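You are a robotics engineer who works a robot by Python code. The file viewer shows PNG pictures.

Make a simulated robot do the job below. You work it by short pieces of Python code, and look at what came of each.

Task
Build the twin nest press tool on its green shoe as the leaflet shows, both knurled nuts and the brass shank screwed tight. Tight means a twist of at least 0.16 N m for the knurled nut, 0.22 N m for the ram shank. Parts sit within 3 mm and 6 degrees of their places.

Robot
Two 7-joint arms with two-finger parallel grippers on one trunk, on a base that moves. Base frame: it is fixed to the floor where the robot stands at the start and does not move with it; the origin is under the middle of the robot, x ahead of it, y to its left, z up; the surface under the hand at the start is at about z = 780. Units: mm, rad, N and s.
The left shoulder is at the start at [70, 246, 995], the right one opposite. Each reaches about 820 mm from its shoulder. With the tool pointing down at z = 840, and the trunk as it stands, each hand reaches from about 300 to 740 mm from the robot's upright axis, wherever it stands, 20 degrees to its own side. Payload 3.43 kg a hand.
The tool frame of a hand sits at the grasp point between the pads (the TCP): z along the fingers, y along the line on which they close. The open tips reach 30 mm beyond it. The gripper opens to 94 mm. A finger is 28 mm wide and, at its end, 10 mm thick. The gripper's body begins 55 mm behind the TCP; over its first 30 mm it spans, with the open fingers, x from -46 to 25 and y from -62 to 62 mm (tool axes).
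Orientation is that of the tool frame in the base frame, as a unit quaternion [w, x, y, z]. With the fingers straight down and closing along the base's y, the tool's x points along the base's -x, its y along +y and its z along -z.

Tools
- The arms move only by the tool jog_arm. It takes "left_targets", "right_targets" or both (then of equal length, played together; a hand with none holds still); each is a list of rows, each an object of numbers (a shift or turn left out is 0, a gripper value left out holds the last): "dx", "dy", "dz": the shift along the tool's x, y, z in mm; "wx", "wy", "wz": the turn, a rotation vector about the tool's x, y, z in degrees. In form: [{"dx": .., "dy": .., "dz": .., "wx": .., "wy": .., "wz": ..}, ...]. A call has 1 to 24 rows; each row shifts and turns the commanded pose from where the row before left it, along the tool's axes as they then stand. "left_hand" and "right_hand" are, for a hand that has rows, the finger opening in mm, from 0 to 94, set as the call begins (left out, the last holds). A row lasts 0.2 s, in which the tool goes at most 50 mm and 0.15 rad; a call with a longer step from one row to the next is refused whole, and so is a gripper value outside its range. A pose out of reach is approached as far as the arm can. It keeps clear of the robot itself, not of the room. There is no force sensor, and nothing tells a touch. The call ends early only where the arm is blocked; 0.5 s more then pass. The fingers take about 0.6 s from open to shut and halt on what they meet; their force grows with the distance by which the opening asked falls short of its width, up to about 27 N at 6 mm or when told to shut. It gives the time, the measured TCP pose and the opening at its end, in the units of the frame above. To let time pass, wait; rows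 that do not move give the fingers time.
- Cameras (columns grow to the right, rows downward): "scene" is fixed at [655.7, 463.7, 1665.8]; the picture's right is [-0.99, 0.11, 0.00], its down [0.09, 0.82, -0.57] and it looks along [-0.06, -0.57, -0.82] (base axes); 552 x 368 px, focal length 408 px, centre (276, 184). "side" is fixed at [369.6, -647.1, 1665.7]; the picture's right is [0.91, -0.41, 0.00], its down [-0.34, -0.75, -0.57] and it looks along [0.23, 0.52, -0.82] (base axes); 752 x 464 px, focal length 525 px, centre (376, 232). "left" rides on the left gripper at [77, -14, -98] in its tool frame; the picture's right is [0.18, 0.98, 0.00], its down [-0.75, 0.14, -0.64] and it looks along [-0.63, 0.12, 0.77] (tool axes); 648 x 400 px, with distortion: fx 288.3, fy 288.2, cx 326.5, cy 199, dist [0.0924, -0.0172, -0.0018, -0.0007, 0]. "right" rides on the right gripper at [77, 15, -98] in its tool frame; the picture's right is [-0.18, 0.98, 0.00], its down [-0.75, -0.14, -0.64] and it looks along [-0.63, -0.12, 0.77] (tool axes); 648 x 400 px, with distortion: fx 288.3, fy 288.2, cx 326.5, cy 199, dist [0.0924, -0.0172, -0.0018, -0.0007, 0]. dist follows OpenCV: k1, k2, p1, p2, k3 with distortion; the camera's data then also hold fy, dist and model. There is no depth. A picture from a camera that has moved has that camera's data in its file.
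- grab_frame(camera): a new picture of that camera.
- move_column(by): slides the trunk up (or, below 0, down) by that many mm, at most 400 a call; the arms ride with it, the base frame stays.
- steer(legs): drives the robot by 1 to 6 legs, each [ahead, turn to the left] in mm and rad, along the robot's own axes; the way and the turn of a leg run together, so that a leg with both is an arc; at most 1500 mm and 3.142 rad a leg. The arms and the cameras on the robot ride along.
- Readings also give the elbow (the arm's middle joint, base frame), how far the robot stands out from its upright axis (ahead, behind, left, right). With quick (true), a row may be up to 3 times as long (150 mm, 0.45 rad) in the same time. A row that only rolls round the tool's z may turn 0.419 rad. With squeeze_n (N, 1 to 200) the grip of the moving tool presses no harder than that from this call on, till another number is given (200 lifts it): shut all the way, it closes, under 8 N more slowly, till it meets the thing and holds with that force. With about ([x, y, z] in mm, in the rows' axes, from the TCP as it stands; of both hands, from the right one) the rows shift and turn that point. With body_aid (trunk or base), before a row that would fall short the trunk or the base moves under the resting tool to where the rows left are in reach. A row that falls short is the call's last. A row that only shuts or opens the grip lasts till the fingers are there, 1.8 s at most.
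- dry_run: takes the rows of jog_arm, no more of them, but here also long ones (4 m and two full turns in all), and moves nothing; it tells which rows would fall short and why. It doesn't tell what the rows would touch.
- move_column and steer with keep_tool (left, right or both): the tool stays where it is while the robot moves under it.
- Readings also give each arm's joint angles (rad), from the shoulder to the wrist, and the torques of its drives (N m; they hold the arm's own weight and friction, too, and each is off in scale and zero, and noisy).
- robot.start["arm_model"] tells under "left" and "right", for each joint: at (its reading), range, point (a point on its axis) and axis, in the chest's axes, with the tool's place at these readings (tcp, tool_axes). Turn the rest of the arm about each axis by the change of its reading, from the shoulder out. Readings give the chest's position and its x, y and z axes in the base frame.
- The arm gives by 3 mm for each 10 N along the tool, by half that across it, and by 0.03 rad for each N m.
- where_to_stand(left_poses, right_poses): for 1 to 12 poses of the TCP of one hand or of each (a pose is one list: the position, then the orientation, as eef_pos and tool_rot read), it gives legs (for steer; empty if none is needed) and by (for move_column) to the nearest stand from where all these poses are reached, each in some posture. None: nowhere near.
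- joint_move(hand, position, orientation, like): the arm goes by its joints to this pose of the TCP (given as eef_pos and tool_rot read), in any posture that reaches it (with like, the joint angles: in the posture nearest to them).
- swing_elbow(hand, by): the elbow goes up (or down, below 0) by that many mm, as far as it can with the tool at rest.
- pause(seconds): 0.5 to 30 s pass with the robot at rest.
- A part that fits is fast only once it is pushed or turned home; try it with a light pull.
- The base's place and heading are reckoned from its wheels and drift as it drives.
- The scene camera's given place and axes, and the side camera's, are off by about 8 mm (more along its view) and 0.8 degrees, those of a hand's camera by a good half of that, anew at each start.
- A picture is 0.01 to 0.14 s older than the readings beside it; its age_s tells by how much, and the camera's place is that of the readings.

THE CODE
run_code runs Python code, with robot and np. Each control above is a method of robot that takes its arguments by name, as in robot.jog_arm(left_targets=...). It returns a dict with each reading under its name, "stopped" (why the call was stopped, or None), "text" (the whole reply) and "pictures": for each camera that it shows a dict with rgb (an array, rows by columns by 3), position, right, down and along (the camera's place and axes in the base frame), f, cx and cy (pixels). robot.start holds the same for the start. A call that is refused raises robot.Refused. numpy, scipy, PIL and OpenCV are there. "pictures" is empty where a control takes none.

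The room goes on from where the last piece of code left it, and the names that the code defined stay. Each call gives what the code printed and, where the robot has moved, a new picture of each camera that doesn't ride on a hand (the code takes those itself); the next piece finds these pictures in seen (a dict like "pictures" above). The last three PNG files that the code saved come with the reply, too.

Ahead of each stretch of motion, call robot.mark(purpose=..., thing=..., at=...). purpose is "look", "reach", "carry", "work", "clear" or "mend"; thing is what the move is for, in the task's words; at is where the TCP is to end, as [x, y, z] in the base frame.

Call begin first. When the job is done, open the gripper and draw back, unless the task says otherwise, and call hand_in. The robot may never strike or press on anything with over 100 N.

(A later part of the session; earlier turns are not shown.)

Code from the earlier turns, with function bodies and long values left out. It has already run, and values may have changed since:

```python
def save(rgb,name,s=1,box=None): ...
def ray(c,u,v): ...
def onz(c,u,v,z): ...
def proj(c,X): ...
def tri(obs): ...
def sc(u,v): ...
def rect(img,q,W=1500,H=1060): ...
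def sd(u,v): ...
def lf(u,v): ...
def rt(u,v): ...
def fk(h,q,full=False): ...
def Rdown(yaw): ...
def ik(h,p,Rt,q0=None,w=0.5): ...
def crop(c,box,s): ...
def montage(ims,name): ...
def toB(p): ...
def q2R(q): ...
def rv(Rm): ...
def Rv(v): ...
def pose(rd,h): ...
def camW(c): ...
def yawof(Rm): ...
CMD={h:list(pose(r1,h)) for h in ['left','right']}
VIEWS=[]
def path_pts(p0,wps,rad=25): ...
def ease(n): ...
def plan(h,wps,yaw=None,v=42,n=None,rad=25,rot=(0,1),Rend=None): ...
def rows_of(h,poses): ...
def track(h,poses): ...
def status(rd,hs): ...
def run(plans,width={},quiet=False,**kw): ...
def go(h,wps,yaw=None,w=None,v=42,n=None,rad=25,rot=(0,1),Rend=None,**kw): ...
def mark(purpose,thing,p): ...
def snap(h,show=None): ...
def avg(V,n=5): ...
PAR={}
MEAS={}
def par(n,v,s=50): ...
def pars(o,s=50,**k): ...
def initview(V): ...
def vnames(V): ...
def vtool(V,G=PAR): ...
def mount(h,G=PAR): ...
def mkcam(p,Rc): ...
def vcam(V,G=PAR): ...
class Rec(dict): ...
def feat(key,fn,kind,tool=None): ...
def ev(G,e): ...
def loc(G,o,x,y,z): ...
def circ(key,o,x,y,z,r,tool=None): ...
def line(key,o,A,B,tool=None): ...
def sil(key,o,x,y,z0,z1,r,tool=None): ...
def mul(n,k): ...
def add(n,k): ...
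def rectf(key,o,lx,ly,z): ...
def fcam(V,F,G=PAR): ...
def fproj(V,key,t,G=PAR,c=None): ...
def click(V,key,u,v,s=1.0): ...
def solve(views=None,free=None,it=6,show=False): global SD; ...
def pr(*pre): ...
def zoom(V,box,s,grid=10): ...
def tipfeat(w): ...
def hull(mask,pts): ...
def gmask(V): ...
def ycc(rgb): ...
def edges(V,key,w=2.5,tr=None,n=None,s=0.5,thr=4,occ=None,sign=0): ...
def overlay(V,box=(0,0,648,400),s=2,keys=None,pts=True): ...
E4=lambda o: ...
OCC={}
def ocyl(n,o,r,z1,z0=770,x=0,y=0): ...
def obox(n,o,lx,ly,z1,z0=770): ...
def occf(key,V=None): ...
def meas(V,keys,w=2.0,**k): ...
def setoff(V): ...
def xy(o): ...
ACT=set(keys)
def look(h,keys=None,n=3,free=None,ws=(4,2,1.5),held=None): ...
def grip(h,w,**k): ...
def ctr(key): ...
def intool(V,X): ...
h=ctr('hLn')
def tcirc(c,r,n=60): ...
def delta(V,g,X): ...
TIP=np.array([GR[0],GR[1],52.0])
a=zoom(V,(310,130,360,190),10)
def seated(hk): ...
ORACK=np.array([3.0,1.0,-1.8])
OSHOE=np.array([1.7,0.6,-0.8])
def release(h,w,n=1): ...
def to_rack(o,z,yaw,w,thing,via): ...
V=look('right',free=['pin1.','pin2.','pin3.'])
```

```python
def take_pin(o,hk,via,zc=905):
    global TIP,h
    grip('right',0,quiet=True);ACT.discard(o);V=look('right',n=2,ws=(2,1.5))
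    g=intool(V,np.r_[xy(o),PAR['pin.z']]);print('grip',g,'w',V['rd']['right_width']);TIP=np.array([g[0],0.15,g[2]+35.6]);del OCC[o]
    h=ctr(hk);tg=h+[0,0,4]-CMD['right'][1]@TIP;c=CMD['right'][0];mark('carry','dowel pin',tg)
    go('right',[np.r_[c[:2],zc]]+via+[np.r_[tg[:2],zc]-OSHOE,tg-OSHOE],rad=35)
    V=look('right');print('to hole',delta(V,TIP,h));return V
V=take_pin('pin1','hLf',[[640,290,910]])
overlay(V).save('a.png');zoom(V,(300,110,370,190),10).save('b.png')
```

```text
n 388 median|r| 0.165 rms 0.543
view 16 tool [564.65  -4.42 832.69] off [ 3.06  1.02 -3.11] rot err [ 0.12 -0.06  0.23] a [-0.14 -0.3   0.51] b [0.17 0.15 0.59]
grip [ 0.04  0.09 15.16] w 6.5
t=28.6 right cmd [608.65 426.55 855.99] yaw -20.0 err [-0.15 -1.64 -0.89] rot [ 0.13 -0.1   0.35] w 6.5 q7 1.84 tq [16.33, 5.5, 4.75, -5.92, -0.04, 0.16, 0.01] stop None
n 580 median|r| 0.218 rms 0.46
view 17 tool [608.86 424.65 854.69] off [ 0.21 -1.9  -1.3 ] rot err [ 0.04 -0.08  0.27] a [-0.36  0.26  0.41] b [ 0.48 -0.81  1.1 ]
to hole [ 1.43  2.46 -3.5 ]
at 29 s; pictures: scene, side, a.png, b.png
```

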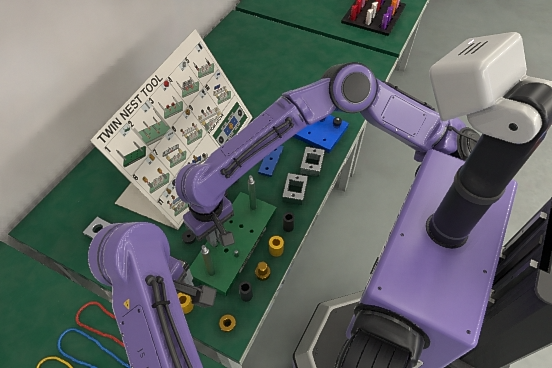

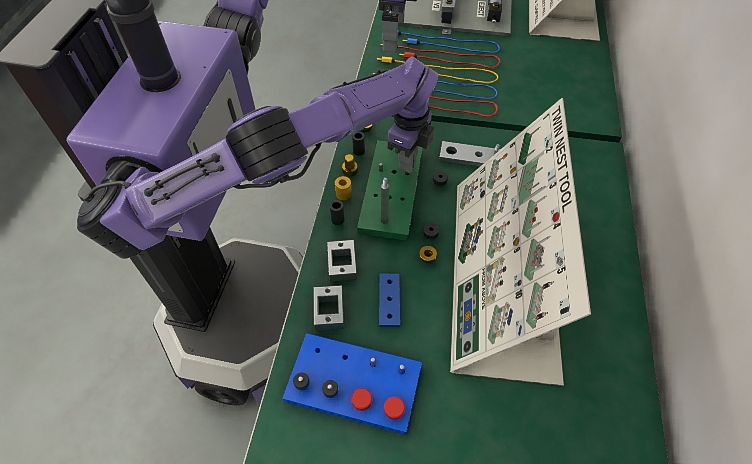

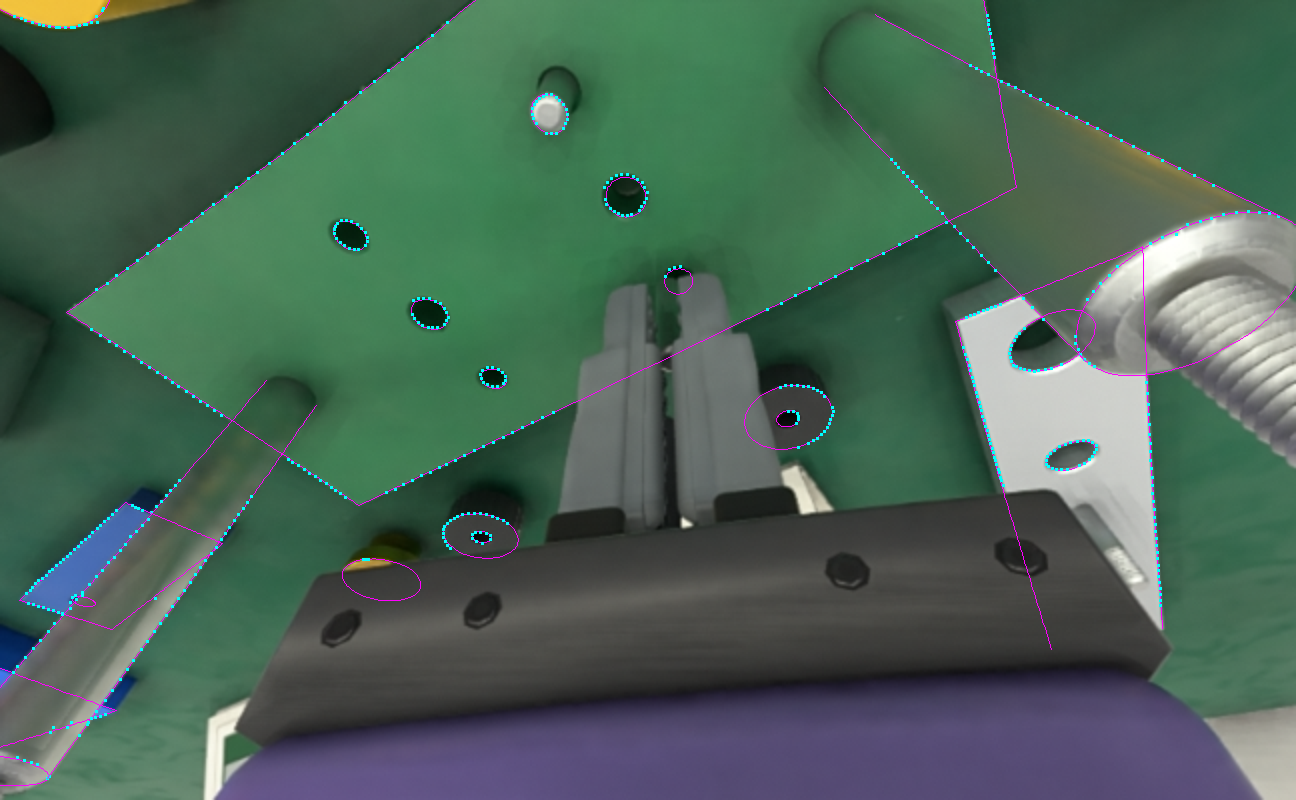

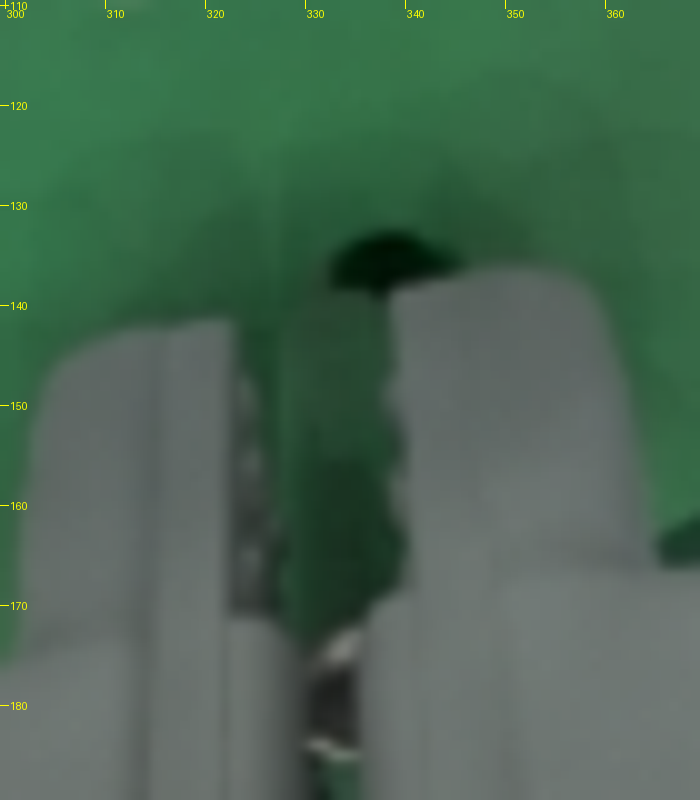

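```python
def align(hd,V,g,X,above,tol=0.6,keys=None,free=None,held=None,tries=3):
    for i in range(tries):
        d=delta(V,g,X)
        if np.hypot(*d[:2])<tol: break
        go(hd,[CMD[hd][0]+[d[0],d[1],min(0,d[2]+above)]],n=1,quiet=True);V=look(hd,keys,n=2,free=free,held=held,ws=(3,1.5));print('to place',delta(V,g,X))
    return V
def push_in(hd,V,g,X,depth,over=2,n=4,held=None):
    d=delta(V,g,X);c=CMD[hd][0]
    go(hd,[c+[d[0],d[1],min(-0.3,d[2]+1)],c+d+[0,0,-depth-over]],n=n,rad=1)
    V=look(hd,held=held);print('depth',delta(V,g,X));return V
V=align('right',V,TIP,h,2.0)
if np.hypot(*delta(V,TIP,h)[:2])<0.8:
    mark('work','dowel pin',np.r_[h[:2],835]);ACT.discard('hLf');V=push_in('right',V,TIP,h,16.4,3)
zoom(V,(300,110,370,190),10).save('b.png')
```

```text
n 561 median|r| 0.219 rms 0.486
view 18 tool [610.94 427.64 854.46] off [ 0.86 -1.36 -0.02] rot err [ 0.04 -0.12  0.2 ] a [0.14 0.58 0.04] b [0.74 0.32 1.2 ]
to place [-0.7  -0.54 -3.28]
n 565 median|r| 0.201 rms 0.498
view 19 tool [611.07 427.9  853.29] off [ 1.69 -0.57  0.09] rot err [ 0.04 -0.14  0.24] a [ 0.19 -0.28  0.71] b [ 0.03  0.08 -0.28]
to place [-0.84 -0.79 -2.11]
n 554 median|r| 0.242 rms 0.481
view 20 tool [610.56 427.72 853.03] off [ 2.01  0.04 -0.07] rot err [ 0.05 -0.12  0.25] a [1.31 0.43 0.37] b [ 0.43 -0.9   0.27]
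to place [-0.31 -0.62 -1.85]
t=31.2 right cmd [608.24 427.06 831.85] yaw -20.0 err [ 1.73 -0.92  3.95] rot [ 0.28 -0.43  0.1 ] w 6.5 q7 1.824 tq [12.7, 2.29, 3.62, -3.58, 0.47, -0.2, 0.04] stop None
n 505 median|r| 0.252 rms 0.493
view 21 tool [609.4  426.86 835.04] off [ 1.16 -0.2   3.19] rot err [ 0.22 -0.33  0.18] a [ 0.57 -0.72  0.76] b [ 0.92  0.35 -0.26]
depth [ 0.67  0.09 16.14]
at 31 s; pictures: scene, side, b.png
```

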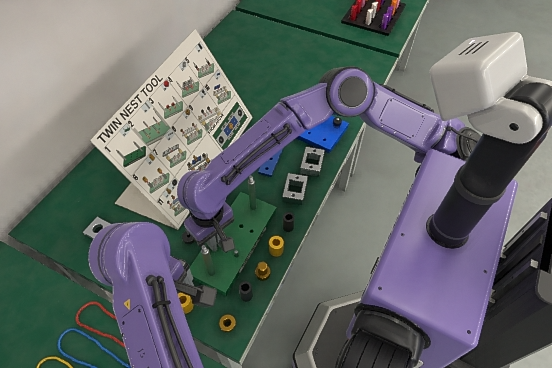

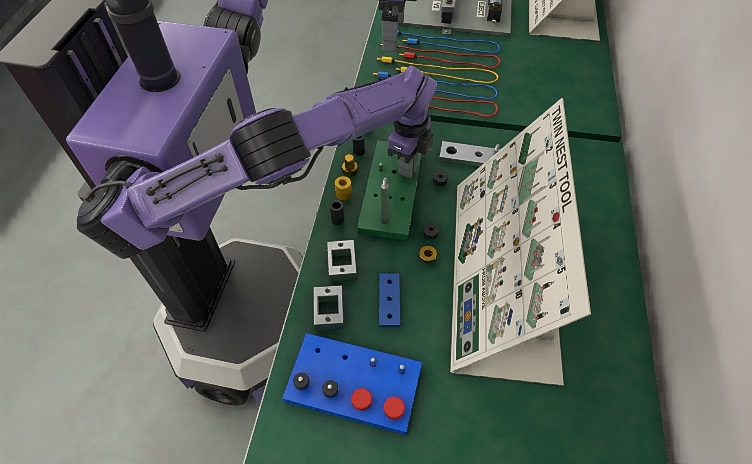

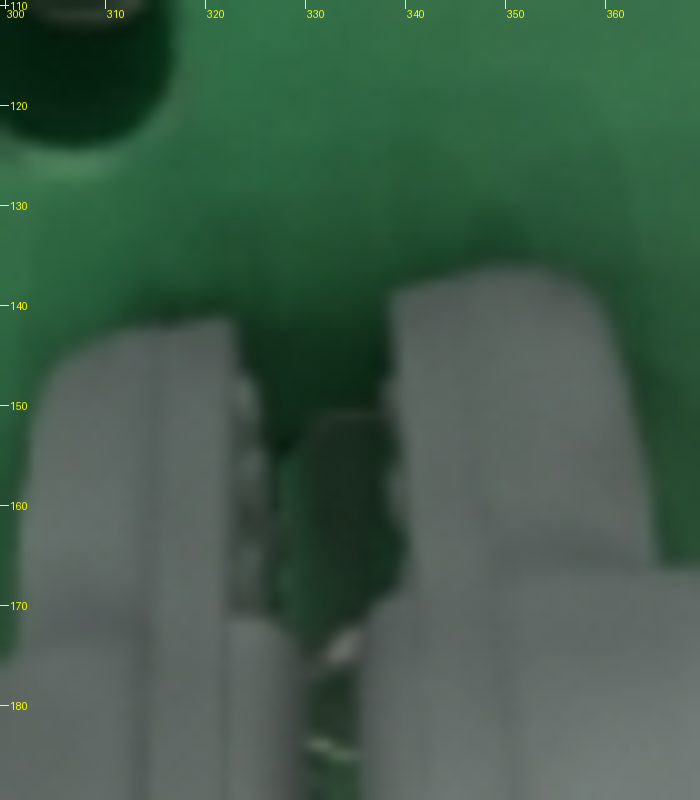

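```python
def letgo(hd,w,thing,up=3,zc=905):
    mark('clear',thing,np.r_[CMD[hd][0][:2],zc]);go(hd,[CMD[hd][0]+[0,0,up]],w=w,n=1,quiet=True)
letgo('right',24,'dowel pin');seated('hLf')
to_rack('pin2',835,-20,28,'dowel pin',[[640,290,910]])
V=look('right',free=['pin2.','pin3.']);print('pin in tool',intool(V,np.r_[xy('pin2'),PAR['pin.z']]));pr('pin')
overlay(V).save('a.png')
```

```text
t=35.8 right cmd [611.43  -6.6  836.8 ] yaw -20.0 err [ 2.26  1.12 -0.7 ] rot [-0.13  0.1   0.25] w 28.0 q7 1.358 tq [13.67, -7.06, 7.53, -3.55, 0.1, 0.1, 0.06] stop None
n 311 median|r| 0.295 rms 0.686
view 22 tool [613.75  -5.21 834.7 ] off [ 2.33  1.39 -2.1 ] rot err [0.17 0.11 0.28] a [-0.06 -0.28  1.4 ] b [ 0.55 -1.37  1.24]
pin in tool [ 0.71  2.56 17.19]
pin.z=817.52 pin.r=3.77 pin0.x=514.94 pin0.y=-0.31 pin1.x=564.66 pin1.y=-4.29 pin2.x=613.91(0.55) pin2.y=-2.50(0.20) pin3.x=664.09(0.27) pin3.y=-12.88(0.24)
at 36 s; pictures: scene, side, a.png
```

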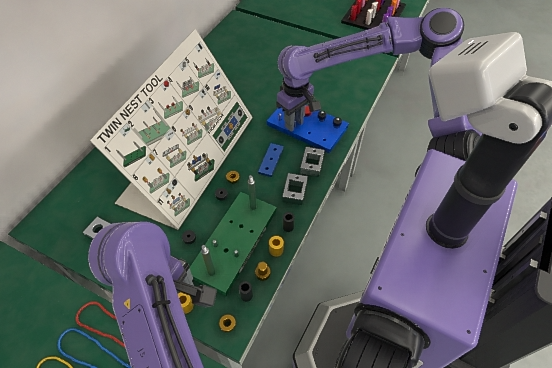

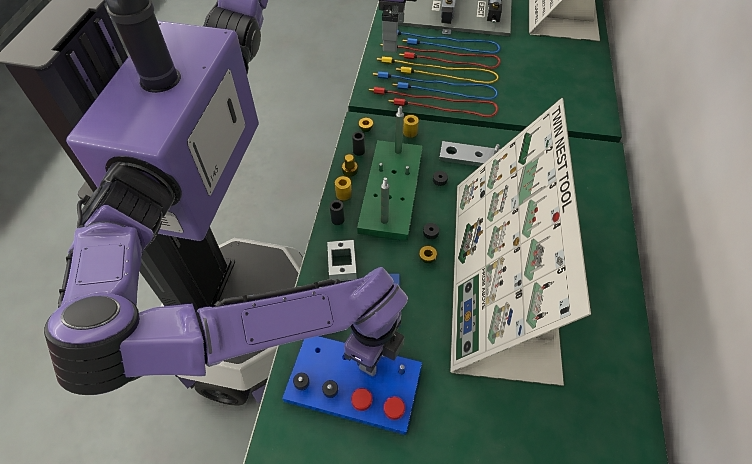

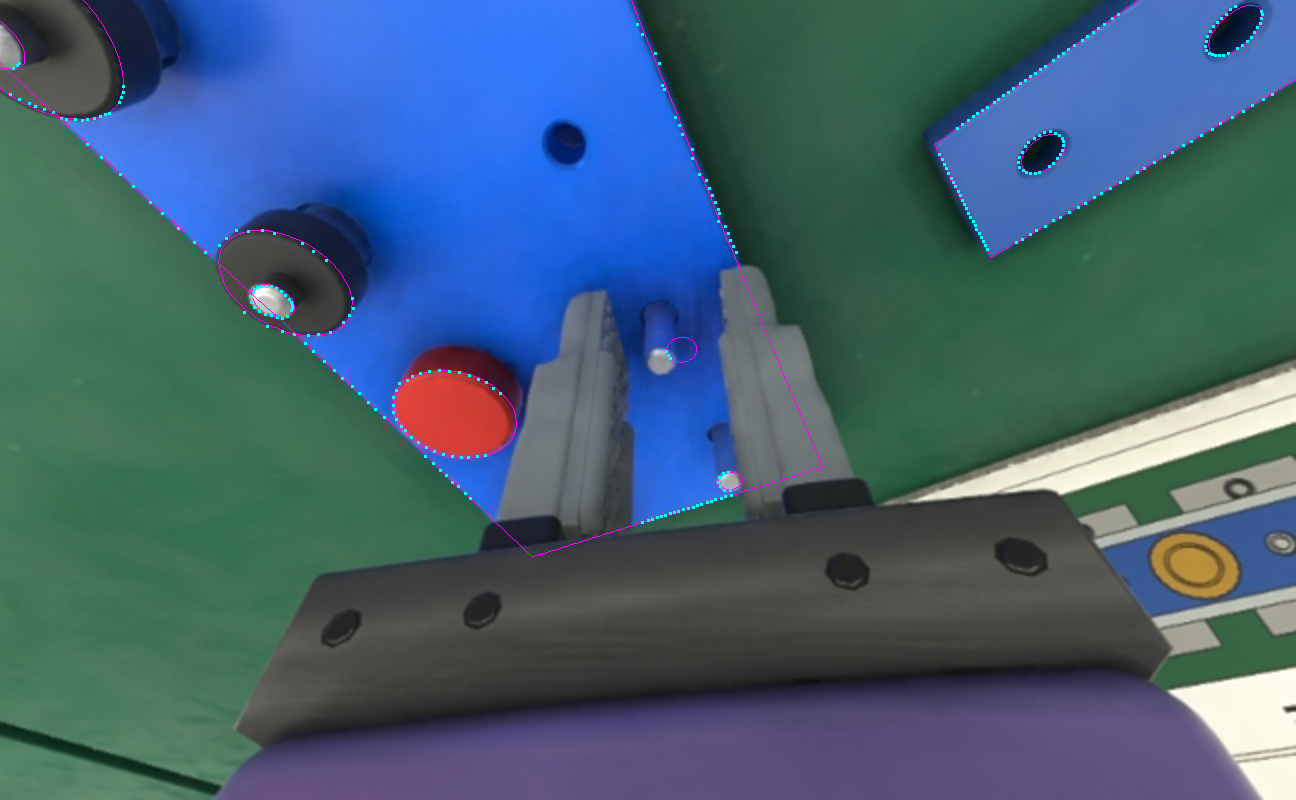

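```python
for k in [k for k in MEAS if k[1] in('pin2','pin3')]: del MEAS[k]
PAR['pin2.x'],PAR['pin2.y']=onz(vcam(V),329.7,180.3,PAR['pin.z'])[:2]
for w in(2,1.5): meas(V,['pin2','pin3'],w);solve([V['id']],['pin2.','pin3.'],it=3)
import time;t0=time.time();solve(show=True,it=3);print(time.time()-t0)
pr('he','pin','rack','shoe','dow','dL','pun','red')
print('pin in tool',intool(V,np.r_[xy('pin2'),PAR['pin.z']]));setoff(V)
overlay(V,(280,120,400,260),7).save('a.png')
```

```text
n 11366 median|r| 0.155 rms 0.44
4.135778427124023
heleft.x=3.08(0.30) heleft.y=-1.87(0.19) heleft.z=1.24(0.52) heleft.u=-0.22(0.06) heleft.v=-0.13(0.06) heleft.w=0.06(0.07) heright.x=7.39(0.27) heright.y=-4.62(0.11) heright.z=-4.24(0.52) heright.u=-0.22(0.02) heright.v=0.05(0.03) heright.w=-0.10(0.04)
pin.z=818.01(0.60) pin.r=3.78(0.04) pin0.x=514.81(0.37) pin0.y=-0.30(0.25) pin1.x=564.53(0.39) pin1.y=-4.42(0.25) pin2.x=614.37(0.40) pin2.y=-8.58(0.29) pin3.x=664.04(0.52) pin3.y=-12.86(0.36)
rack.x=586.46(0.35) rack.y=-41.27(0.26) rack.yaw=-4.66(0.04) rack.lx=209.97(0.23) rack.ly=120.09(0.13) rack.z=796.97(0.55)
shoe.x=581.56(0.28) shoe.y=391.09(0.15) shoe.yaw=0.57(0.04) shoe.lx=103.70(0.08) shoe.ly=249.57(0.18) shoe.z=801.07(0.54) shoe.dx=29.16(0.04) shoe.dy=35.80(0.03) shoe.r=4.19(0.02) shoe.rm=5.27(0.03) shoe.py=97.82(0.07) shoe.pz=929.06(1.55) shoe.sz=910.95(0.53) shoe.pr=7.99(0.01) shoe.tr=4.00
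dow.z=820.89(1.03) dow.r=3.71(0.04)
dLn.x=552.20(0.29) dLn.y=426.74(0.30) dLf.x=610.37 dLf.y=427.30
pun.z=820.61(0.55) pun.zt=826.95(0.55) pun.r=12.74(0.02) pun.rt=3.91(0.02) pun0.x=504.44(0.35) pun0.y=-64.69(0.28) pun1.x=554.12(0.36) pun1.y=-68.72(0.28)
red.z=809.87(0.57) red.r=16.95(0.05) red0.x=606.84(0.39) red0.y=-73.06(0.29) red1.x=661.47(0.46) red1.y=-77.59(0.32)
pin in tool [-1.6  -3.07 16.85]
view 22 tool [613.95  -5.18 834.87] off [ 2.53  1.42 -1.93] rot err [0.09 0.14 0.22] a [-0.26 -0.31  1.23] b [ 0.35 -1.4   1.07]
at 36 s; pictures: a.png
```

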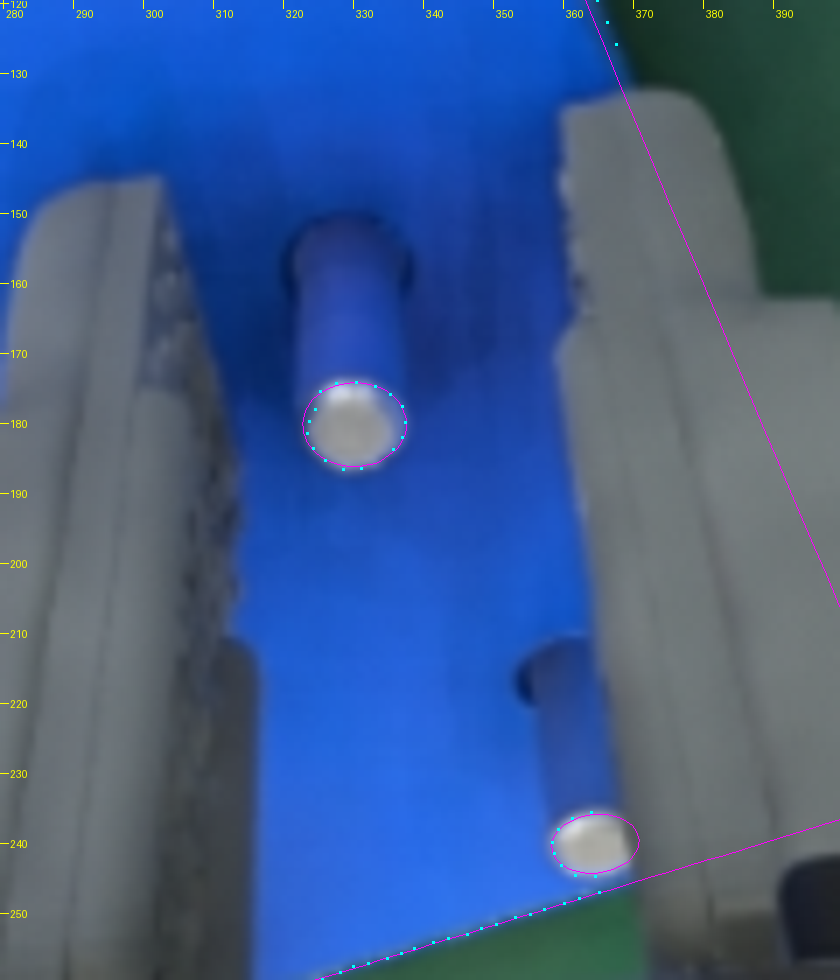

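```python
def centre(hd,V,X,dz=0,w=None):
    p,Rm=vtool(V);d=np.array(X[:2])-p[:2]
    go(hd,[CMD[hd][0]+np.r_[d,dz]],n=1,w=w,quiet=True)
mark('reach','dowel pin',np.r_[xy('pin2'),835])
centre('right',V,xy('pin2'),w=18)
def slow_tail(h,poses,k=2):
    # spread the last step over k more rows so the arm settles as it arrives
    a,b=poses[-2],poses[-1];return poses[:-1]+[(a[0]+(b[0]-a[0])*f,b[1]) for f in [0.6,0.9,1.0][-(k+1):]]
def take_pin(o,hk,via,zc=905):
    global TIP,h
    grip('right',0,quiet=True);ACT.discard(o);V=look('right',n=2,ws=(3,1.5))
    g=intool(V,np.r_[xy(o),PAR['pin.z']]);print('grip',g,'w',V['rd']['right_width']);TIP=np.array([g[0],0.15,g[2]+35.6]);del OCC[o]
    h=ctr(hk);tg=h+[0,0,4]-CMD['right'][1]@TIP;c=CMD['right'][0];mark('carry','dowel pin',tg)
    run({'right':slow_tail('right',plan('right',[np.r_[c[:2],zc]]+via+[np.r_[tg[:2],zc]-OSHOE,tg-OSHOE],rad=35))})
    V=look('right');print('to hole',delta(V,TIP,h));return V
OSHOE=np.array([1.7,0.3,-0.6])
V=take_pin('pin2','hRn',[[515,280,910]])
overlay(V).save('a.png');zoom(V,(300,110,370,190),10).save('b.png')
```

```text
n 318 median|r| 0.17 rms 0.501
view 23 tool [614.14  -8.42 835.58] off [ 2.3   1.58 -1.22] rot err [0.06 0.05 0.21] a [-0.99  0.16  0.62] b [ 0.46 -0.33  1.54]
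grip [-0.29 -0.08 17.57] w 6.7
t=40.4 right cmd [550.73 354.67 858.84] yaw -20.0 err [ 1.81  0.22 -0.04] rot [0.   0.   0.25] w 6.7 q7 1.901 tq [14.1, 3.45, 5.33, -5.38, -0.01, 0.15, 0.04] stop None
n 809 median|r| 0.197 rms 0.507
view 24 tool [553.49 355.07 858.66] off [ 2.76  0.4  -0.18] rot err [ 0.04 -0.05  0.13] a [-0.95 -0.18  0.14] b [-0.21 -0.26  1.12]
to hole [-1.1  -0.14 -4.42]
at 40 s; pictures: scene, side, a.png, b.png
```

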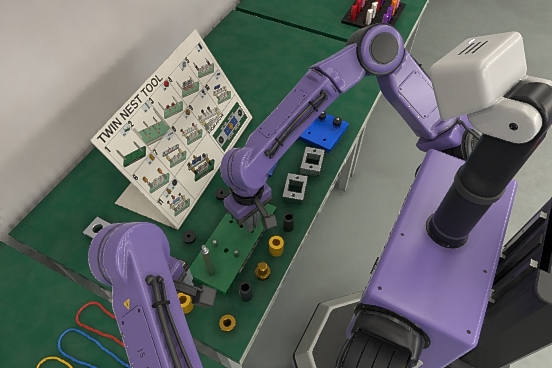

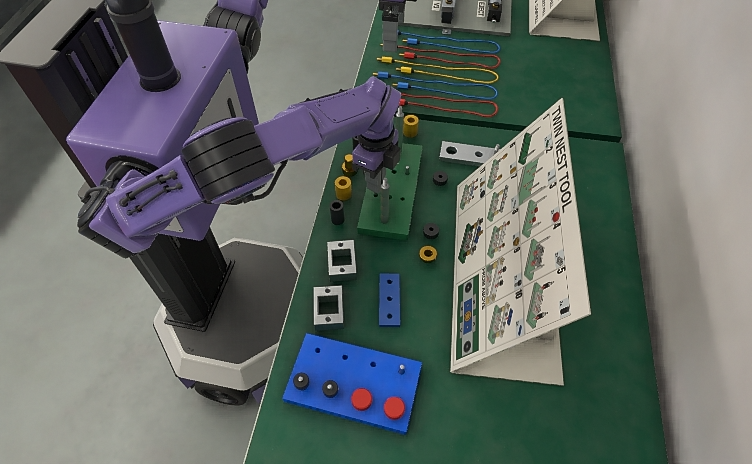

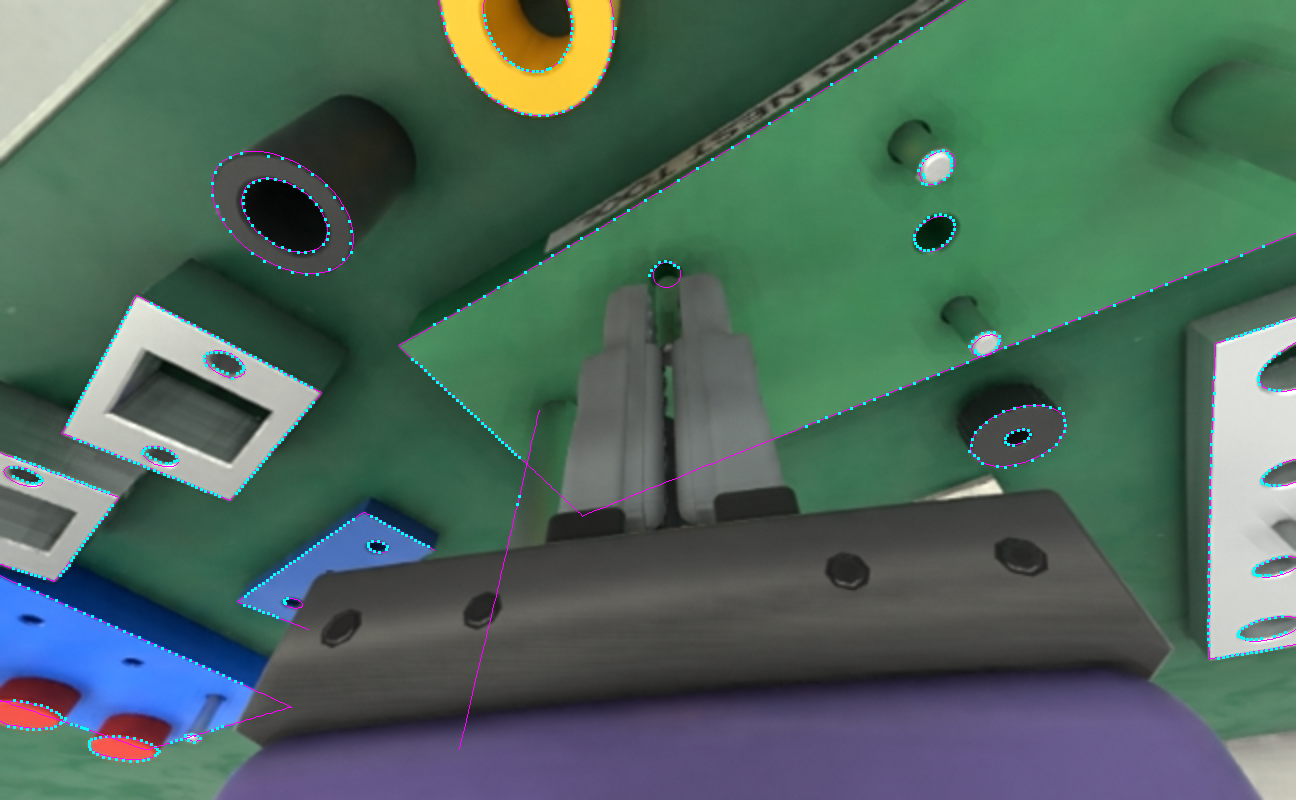

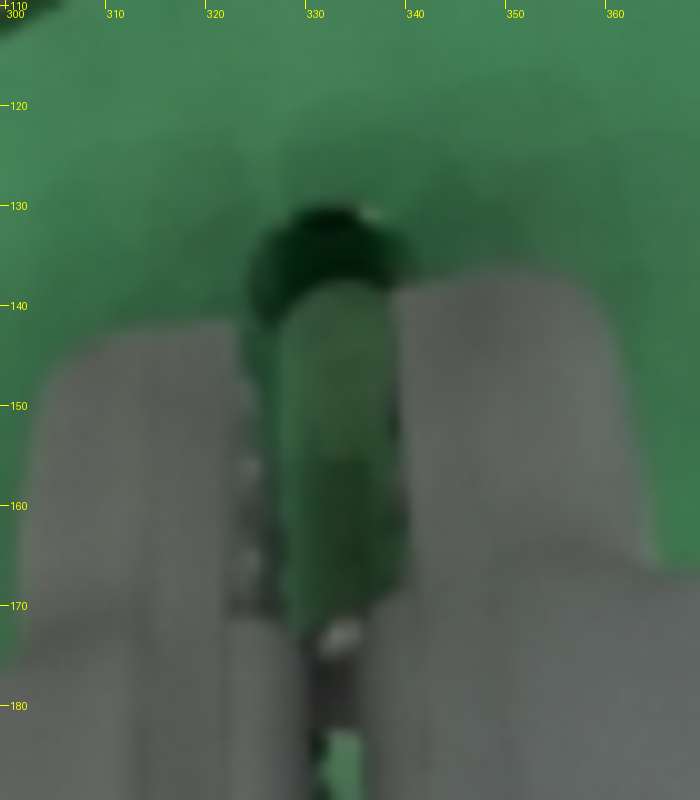

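```python
TIP[0]-=0.3
mark('work','dowel pin',np.r_[h[:2],836]);ACT.discard('hRn');V=push_in('right',V,TIP,h,16.4,2.5,n=5)
zoom(V,(300,110,370,190),10).save('b.png')
```

```text
t=41.7 right cmd [549.34 354.63 835.52] yaw -20.0 err [1.19 1.08 1.48] rot [ 0.04 -0.34  0.1 ] w 6.7 q7 1.916 tq [12.8, 2.38, 5.52, -2.74, 0.85, 0.2, 0.05] stop None
n 650 median|r| 0.216 rms 0.531
view 25 tool [551.3  355.02 837.02] off [1.96 0.39 1.5 ] rot err [ 0.01 -0.38  0.04] a [-0.77  0.69 -0.02] b [ 0.84 -1.09 -0.17]
depth [ 0.49  0.04 17.22]
at 42 s; pictures: scene, side, b.png
```

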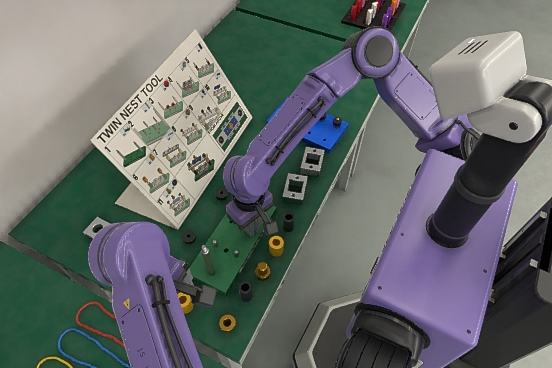

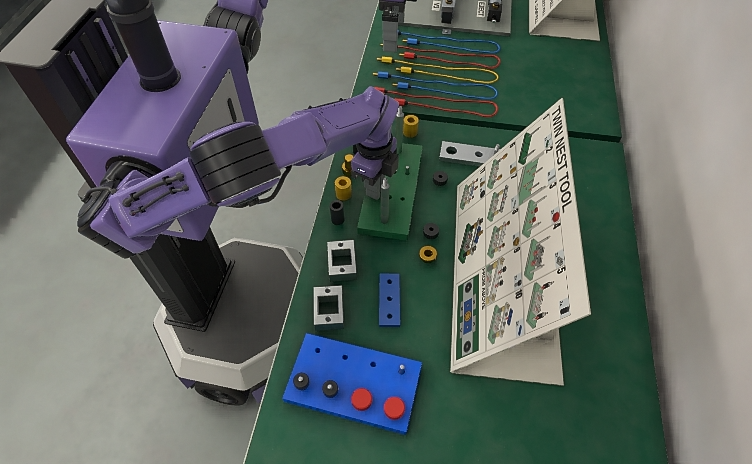

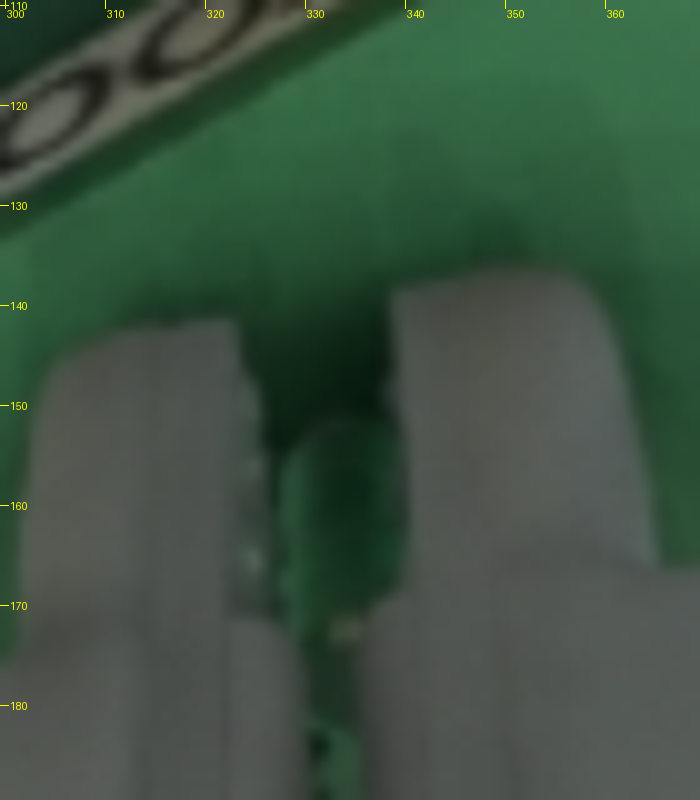

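```python
letgo('right',24,'dowel pin',up=2);seated('hRn');ORACK=np.array([2.7,1.2,-1.6])
def to_rack(o,z,yaw,w,thing,via):
    tg=np.r_[xy(o),z];mark('reach',thing,tg);c=CMD['right'][0]
    run({'right':slow_tail('right',plan('right',[np.r_[c[:2],905]]+via+[np.r_[tg[:2],890]-ORACK,tg-ORACK],yaw=yaw,rad=35,rot=(0.35,0.85)),1)},{'right':w})
to_rack('pin3',835,20,28,'dowel pin',[[515,280,910]])
V=look('right',free=['pin3.']);print('pin in tool',intool(V,np.r_[xy('pin3'),PAR['pin.z']]));pr('pin')
overlay(V).save('a.png')
```

```text
t=45.7 right cmd [661.34 -14.06 836.6 ] yaw 20.0 err [1.13 2.35 0.3 ] rot [0.2  0.1  0.32] w 27.9 q7 0.627 tq [15.14, -4.59, 7.54, -2.75, -0.04, 0.13, 0.04] stop None
n 294 median|r| 0.178 rms 0.338
view 26 tool [662.79 -11.73 836.88] off [1.46 2.33 0.28] rot err [0.12 0.02 0.22] a [-0.33  0.02  0.02] b [-0.53 -1.44 -0.59]
pin in tool [-0.95 -1.16 18.86]
pin.z=818.01 pin.r=3.78 pin0.x=514.81 pin0.y=-0.30 pin1.x=564.53 pin1.y=-4.42 pin2.x=614.37 pin2.y=-8.58 pin3.x=664.08(0.12) pin3.y=-12.45(0.15)
at 46 s; pictures: scene, side, a.png
```

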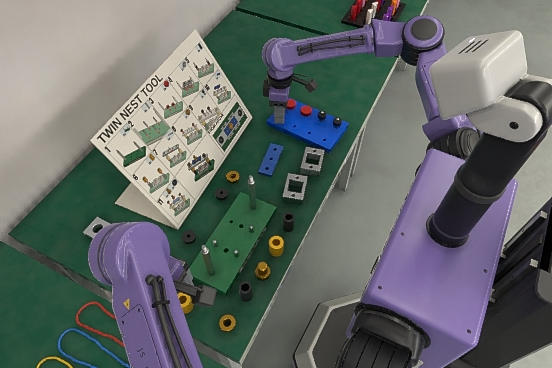

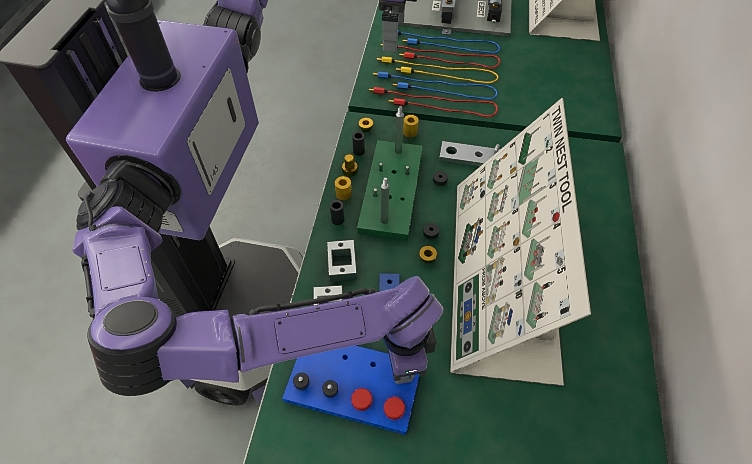

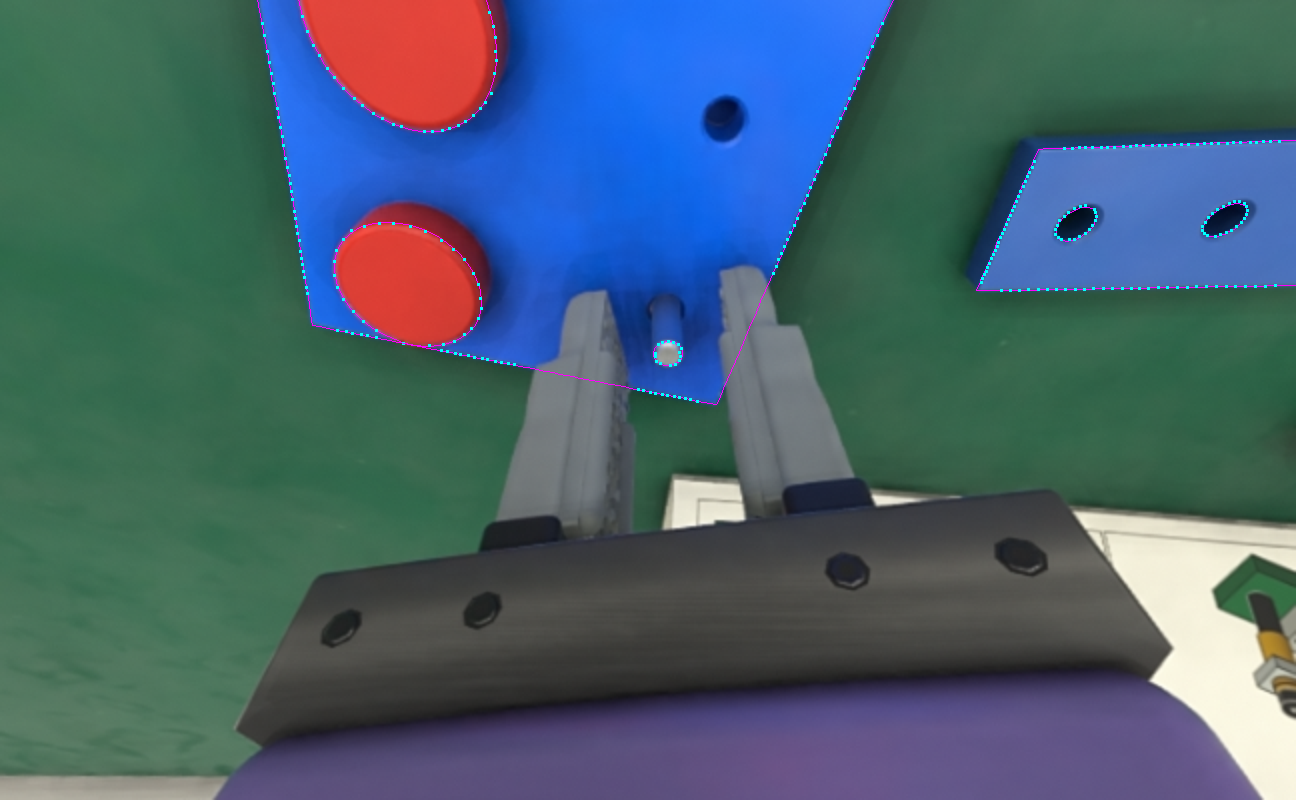

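```python
centre('right',V,xy('pin3'),dz=-1.5,w=18)
V=take_pin('pin3','hRf',[[650,290,910]])
a=zoom(V,(300,110,370,190),10)
def align(hd,V,g,X,above,tol=1.2,keys=None,free=None,held=None,tries=2,gain=0.85):
    for i in range(tries):
        d=delta(V,g,X)
        if np.hypot(*d[:2])<tol: break
        go(hd,[CMD[hd][0]+[gain*d[0],gain*d[1],min(0,d[2]+above)]],n=2,quiet=True);V=look(hd,keys,n=2,free=free,held=held,ws=(3,1.5));print('to place',delta(V,g,X))
    return V
V=align('right',V,TIP,h,2.5,tol=1.3)
if np.hypot(*delta(V,TIP,h)[:2])<1.3:
    mark('work','dowel pin',np.r_[h[:2],835]);ACT.discard('hRf');V=push_in('right',V,TIP,h,16.4,2.5,n=5)
montage([a,zoom(V,(300,110,370,190),10)],'b.png');overlay(V).save('a.png')
```

```text
n 283 median|r| 0.197 rms 0.344
view 27 tool [663.74 -13.42 835.53] off [1.12 1.36 0.43] rot err [ 0.12 -0.02  0.22] a [-0.31 -1.13 -0.53] b [ 1.35 -1.56  0.14]
grip [-0.64  0.76 17.52] w 6.6
t=50.5 right cmd [608.82 354.93 858.79] yaw 20.0 err [1.5  2.01 1.71] rot [0.05 0.15 0.32] w 6.6 q7 1.192 tq [16.11, 2.36, 6.21, -5.23, -0.04, 0.16, 0.01] stop None
n 450 median|r| 0.222 rms 0.562
view 28 tool [610.04 356.5  859.72] off [1.22 1.57 0.93] rot err [0.02 0.08 0.24] a [0.29 0.44 0.78] b [-0.27  0.32 -0.39]
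to hole [ 0.56 -1.29 -5.53]
n 438 median|r| 0.227 rms 0.563
view 29 tool [611.05 355.22 856.62] off [1.75 1.39 0.85] rot err [0.04 0.13 0.21] a [-1.02  0.19  0.48] b [ 0.26 -1.38 -0.05]
to place [-0.4  -0.03 -2.43]
t=52.5 right cmd [608.89 353.8  834.44] yaw 20.0 err [ 0.15 -0.14  2.86] rot [ 0.36 -0.2   0.21] w 6.6 q7 1.192 tq [13.64, 1.03, 4.23, -2.48, 0.25, -0.23, 0.03] stop None
n 358 median|r| 0.283 rms 0.669
view 30 tool [610.02 354.78 837.35] off [1.12 0.98 2.91] rot err [ 0.22 -0.26  0.11] a [-0.97 -1.12 -0.05] b [ 0.42 -0.08  0.6 ]
depth [ 0.27  0.25 16.84]
at 52 s; pictures: scene, side, b.png, a.png
```

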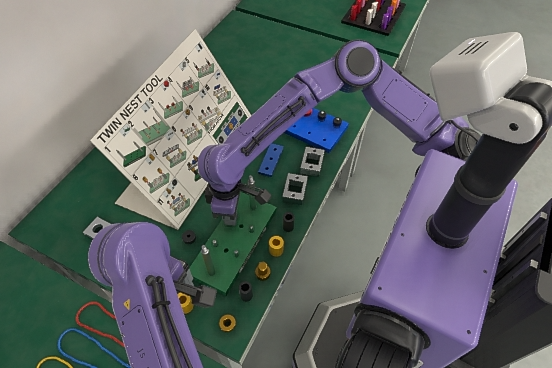

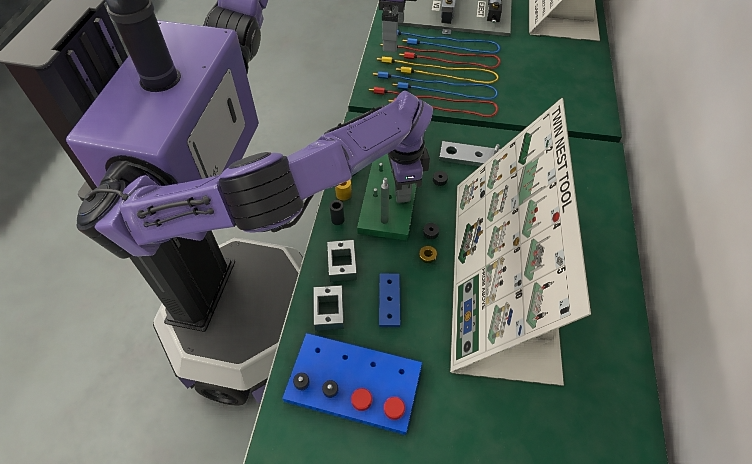

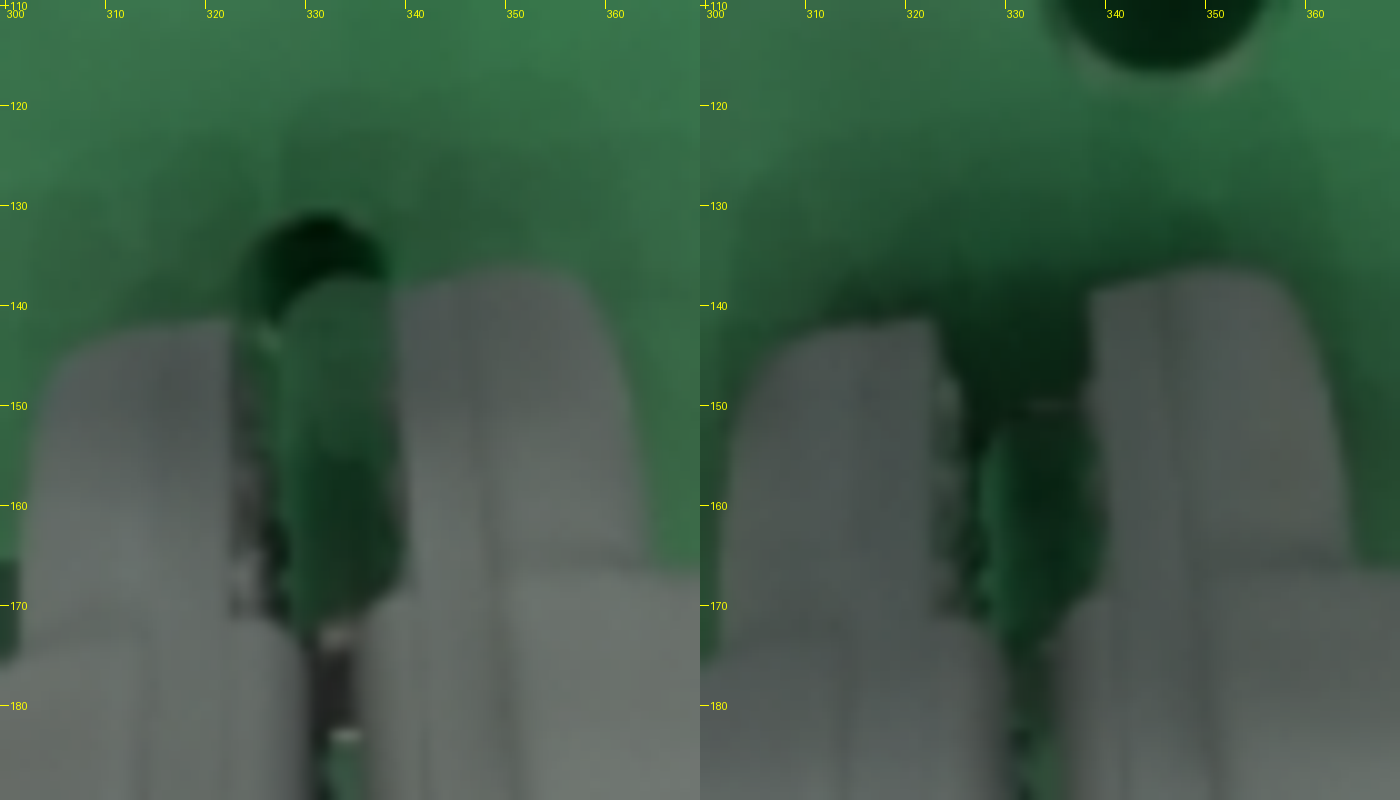

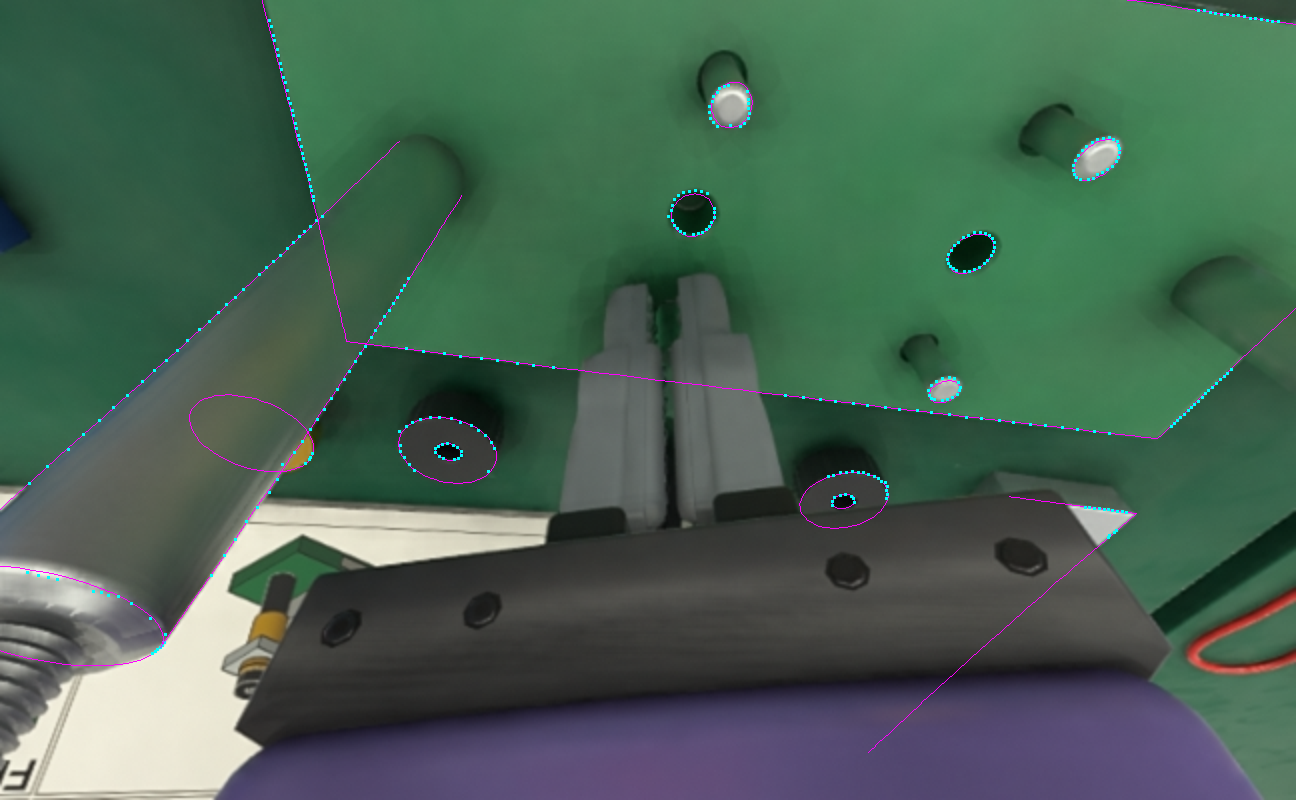

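```python
solve(show=True,it=2);pr('he','bolt','dow','shoe','red','rack')
def onplane(c,u,v,ax,val):
    d=ray(c,u,v);o=np.array(c['position']);return o+d*(val-o[ax])/d[ax]
cT=mkcam(*mount('right'));cL=mkcam(*mount('left'))
for u,v in [(317,576),(1056,491),(237,730),(1170,649),(215,799)]: print('R rail',onplane(cT,u/2-.5,v/2-.5,0,24))
for u,v in [(272,507),(1075,596),(139,692),(1182,777)]: print('L rail',onplane(cL,u/2-.5,v/2-.5,0,24))
for u,v in [(1113,452),(1168,510),(1024,460),(1140,575),(290,550),(256,608)]: print('R carriage open',onplane(cT,u/2-.5,v/2-.5,0,15))
for u,v in [(873,482),(880,505),(790,487),(803,325),(778,322),(764,268),(858,478)]: print('R w30',onplane(cT,u/2-.5,v/2-.5,0,14))
montage([zoom(VIEWS[26],(140,0,270,190),5),zoom(VIEWS[22],(90,80,280,250),5)],'a.png')
```

```text
n 14966 median|r| 0.157 rms 0.455
heleft.x=3.07(0.26) heleft.y=-1.86(0.18) heleft.z=1.23(0.47) heleft.u=-0.22(0.06) heleft.v=-0.13(0.06) heleft.w=0.06(0.06) heright.x=7.37(0.22) heright.y=-4.57(0.10) heright.z=-4.22(0.46) heright.u=-0.21(0.02) heright.v=0.05(0.02) heright.w=-0.09(0.03)
bolt.x=24.16(0.49) bolt.z=-64.08(0.50) bolt.y1=21.65(0.19) bolt.y2=39.46(0.32)
dow.z=820.38(0.47) dow.r=3.74(0.02)
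shoe.x=581.54(0.21) shoe.y=391.02(0.13) shoe.yaw=0.56(0.03) shoe.lx=103.78(0.06) shoe.ly=249.70(0.15) shoe.z=801.03(0.47) shoe.dx=29.17(0.03) shoe.dy=35.77(0.03) shoe.r=4.20(0.02) shoe.rm=5.26(0.02) shoe.py=97.89(0.06) shoe.pz=929.08(1.53) shoe.sz=910.97(0.47) shoe.pr=7.99(0.01) shoe.tr=4.00
red.z=809.72(0.48) red.r=16.95(0.02) red0.x=606.85(0.30) red0.y=-73.42(0.24) red1.x=661.59(0.31) red1.y=-78.03(0.24)
rack.x=586.36(0.28) rack.y=-41.51(0.21) rack.yaw=-4.68(0.04) rack.lx=209.99(0.16) rack.ly=120.13(0.10) rack.z=796.93(0.48)
R rail [ 24.   -46.58 -55.79]
R rail [ 24.    46.89 -55.99]
R rail [ 24.   -46.28 -74.45]
R rail [ 24.    46.67 -74.45]
R rail [ 24.   -44.63 -80.72]
L rail [ 24.   -46.32 -55.65]
L rail [ 24.    47.81 -55.5 ]
L rail [ 24.   -46.87 -74.21]
L rail [ 24.    46.59 -74.61]
R carriage open [ 15.    62.05 -43.51]
R carriage open [ 15.    62.32 -53.59]
R carriage open [ 15.    51.23 -43.21]
R carriage open [ 15.    54.42 -61.91]
R carriage open [ 15.   -62.48 -43.  ]
R carriage open [ 15.   -62.36 -53.14]
R w30 [ 14.    30.94 -43.34]
R w30 [ 14.    30.64 -47.66]
R w30 [ 14.    18.97 -42.46]
R w30 [14.   29.41  0.41]
R w30 [14.   24.72  2.99]
R w30 [14.   25.29 27.21]
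R w30 [ 14.    29.09 -42.24]
at 52 s; pictures: a.png
```

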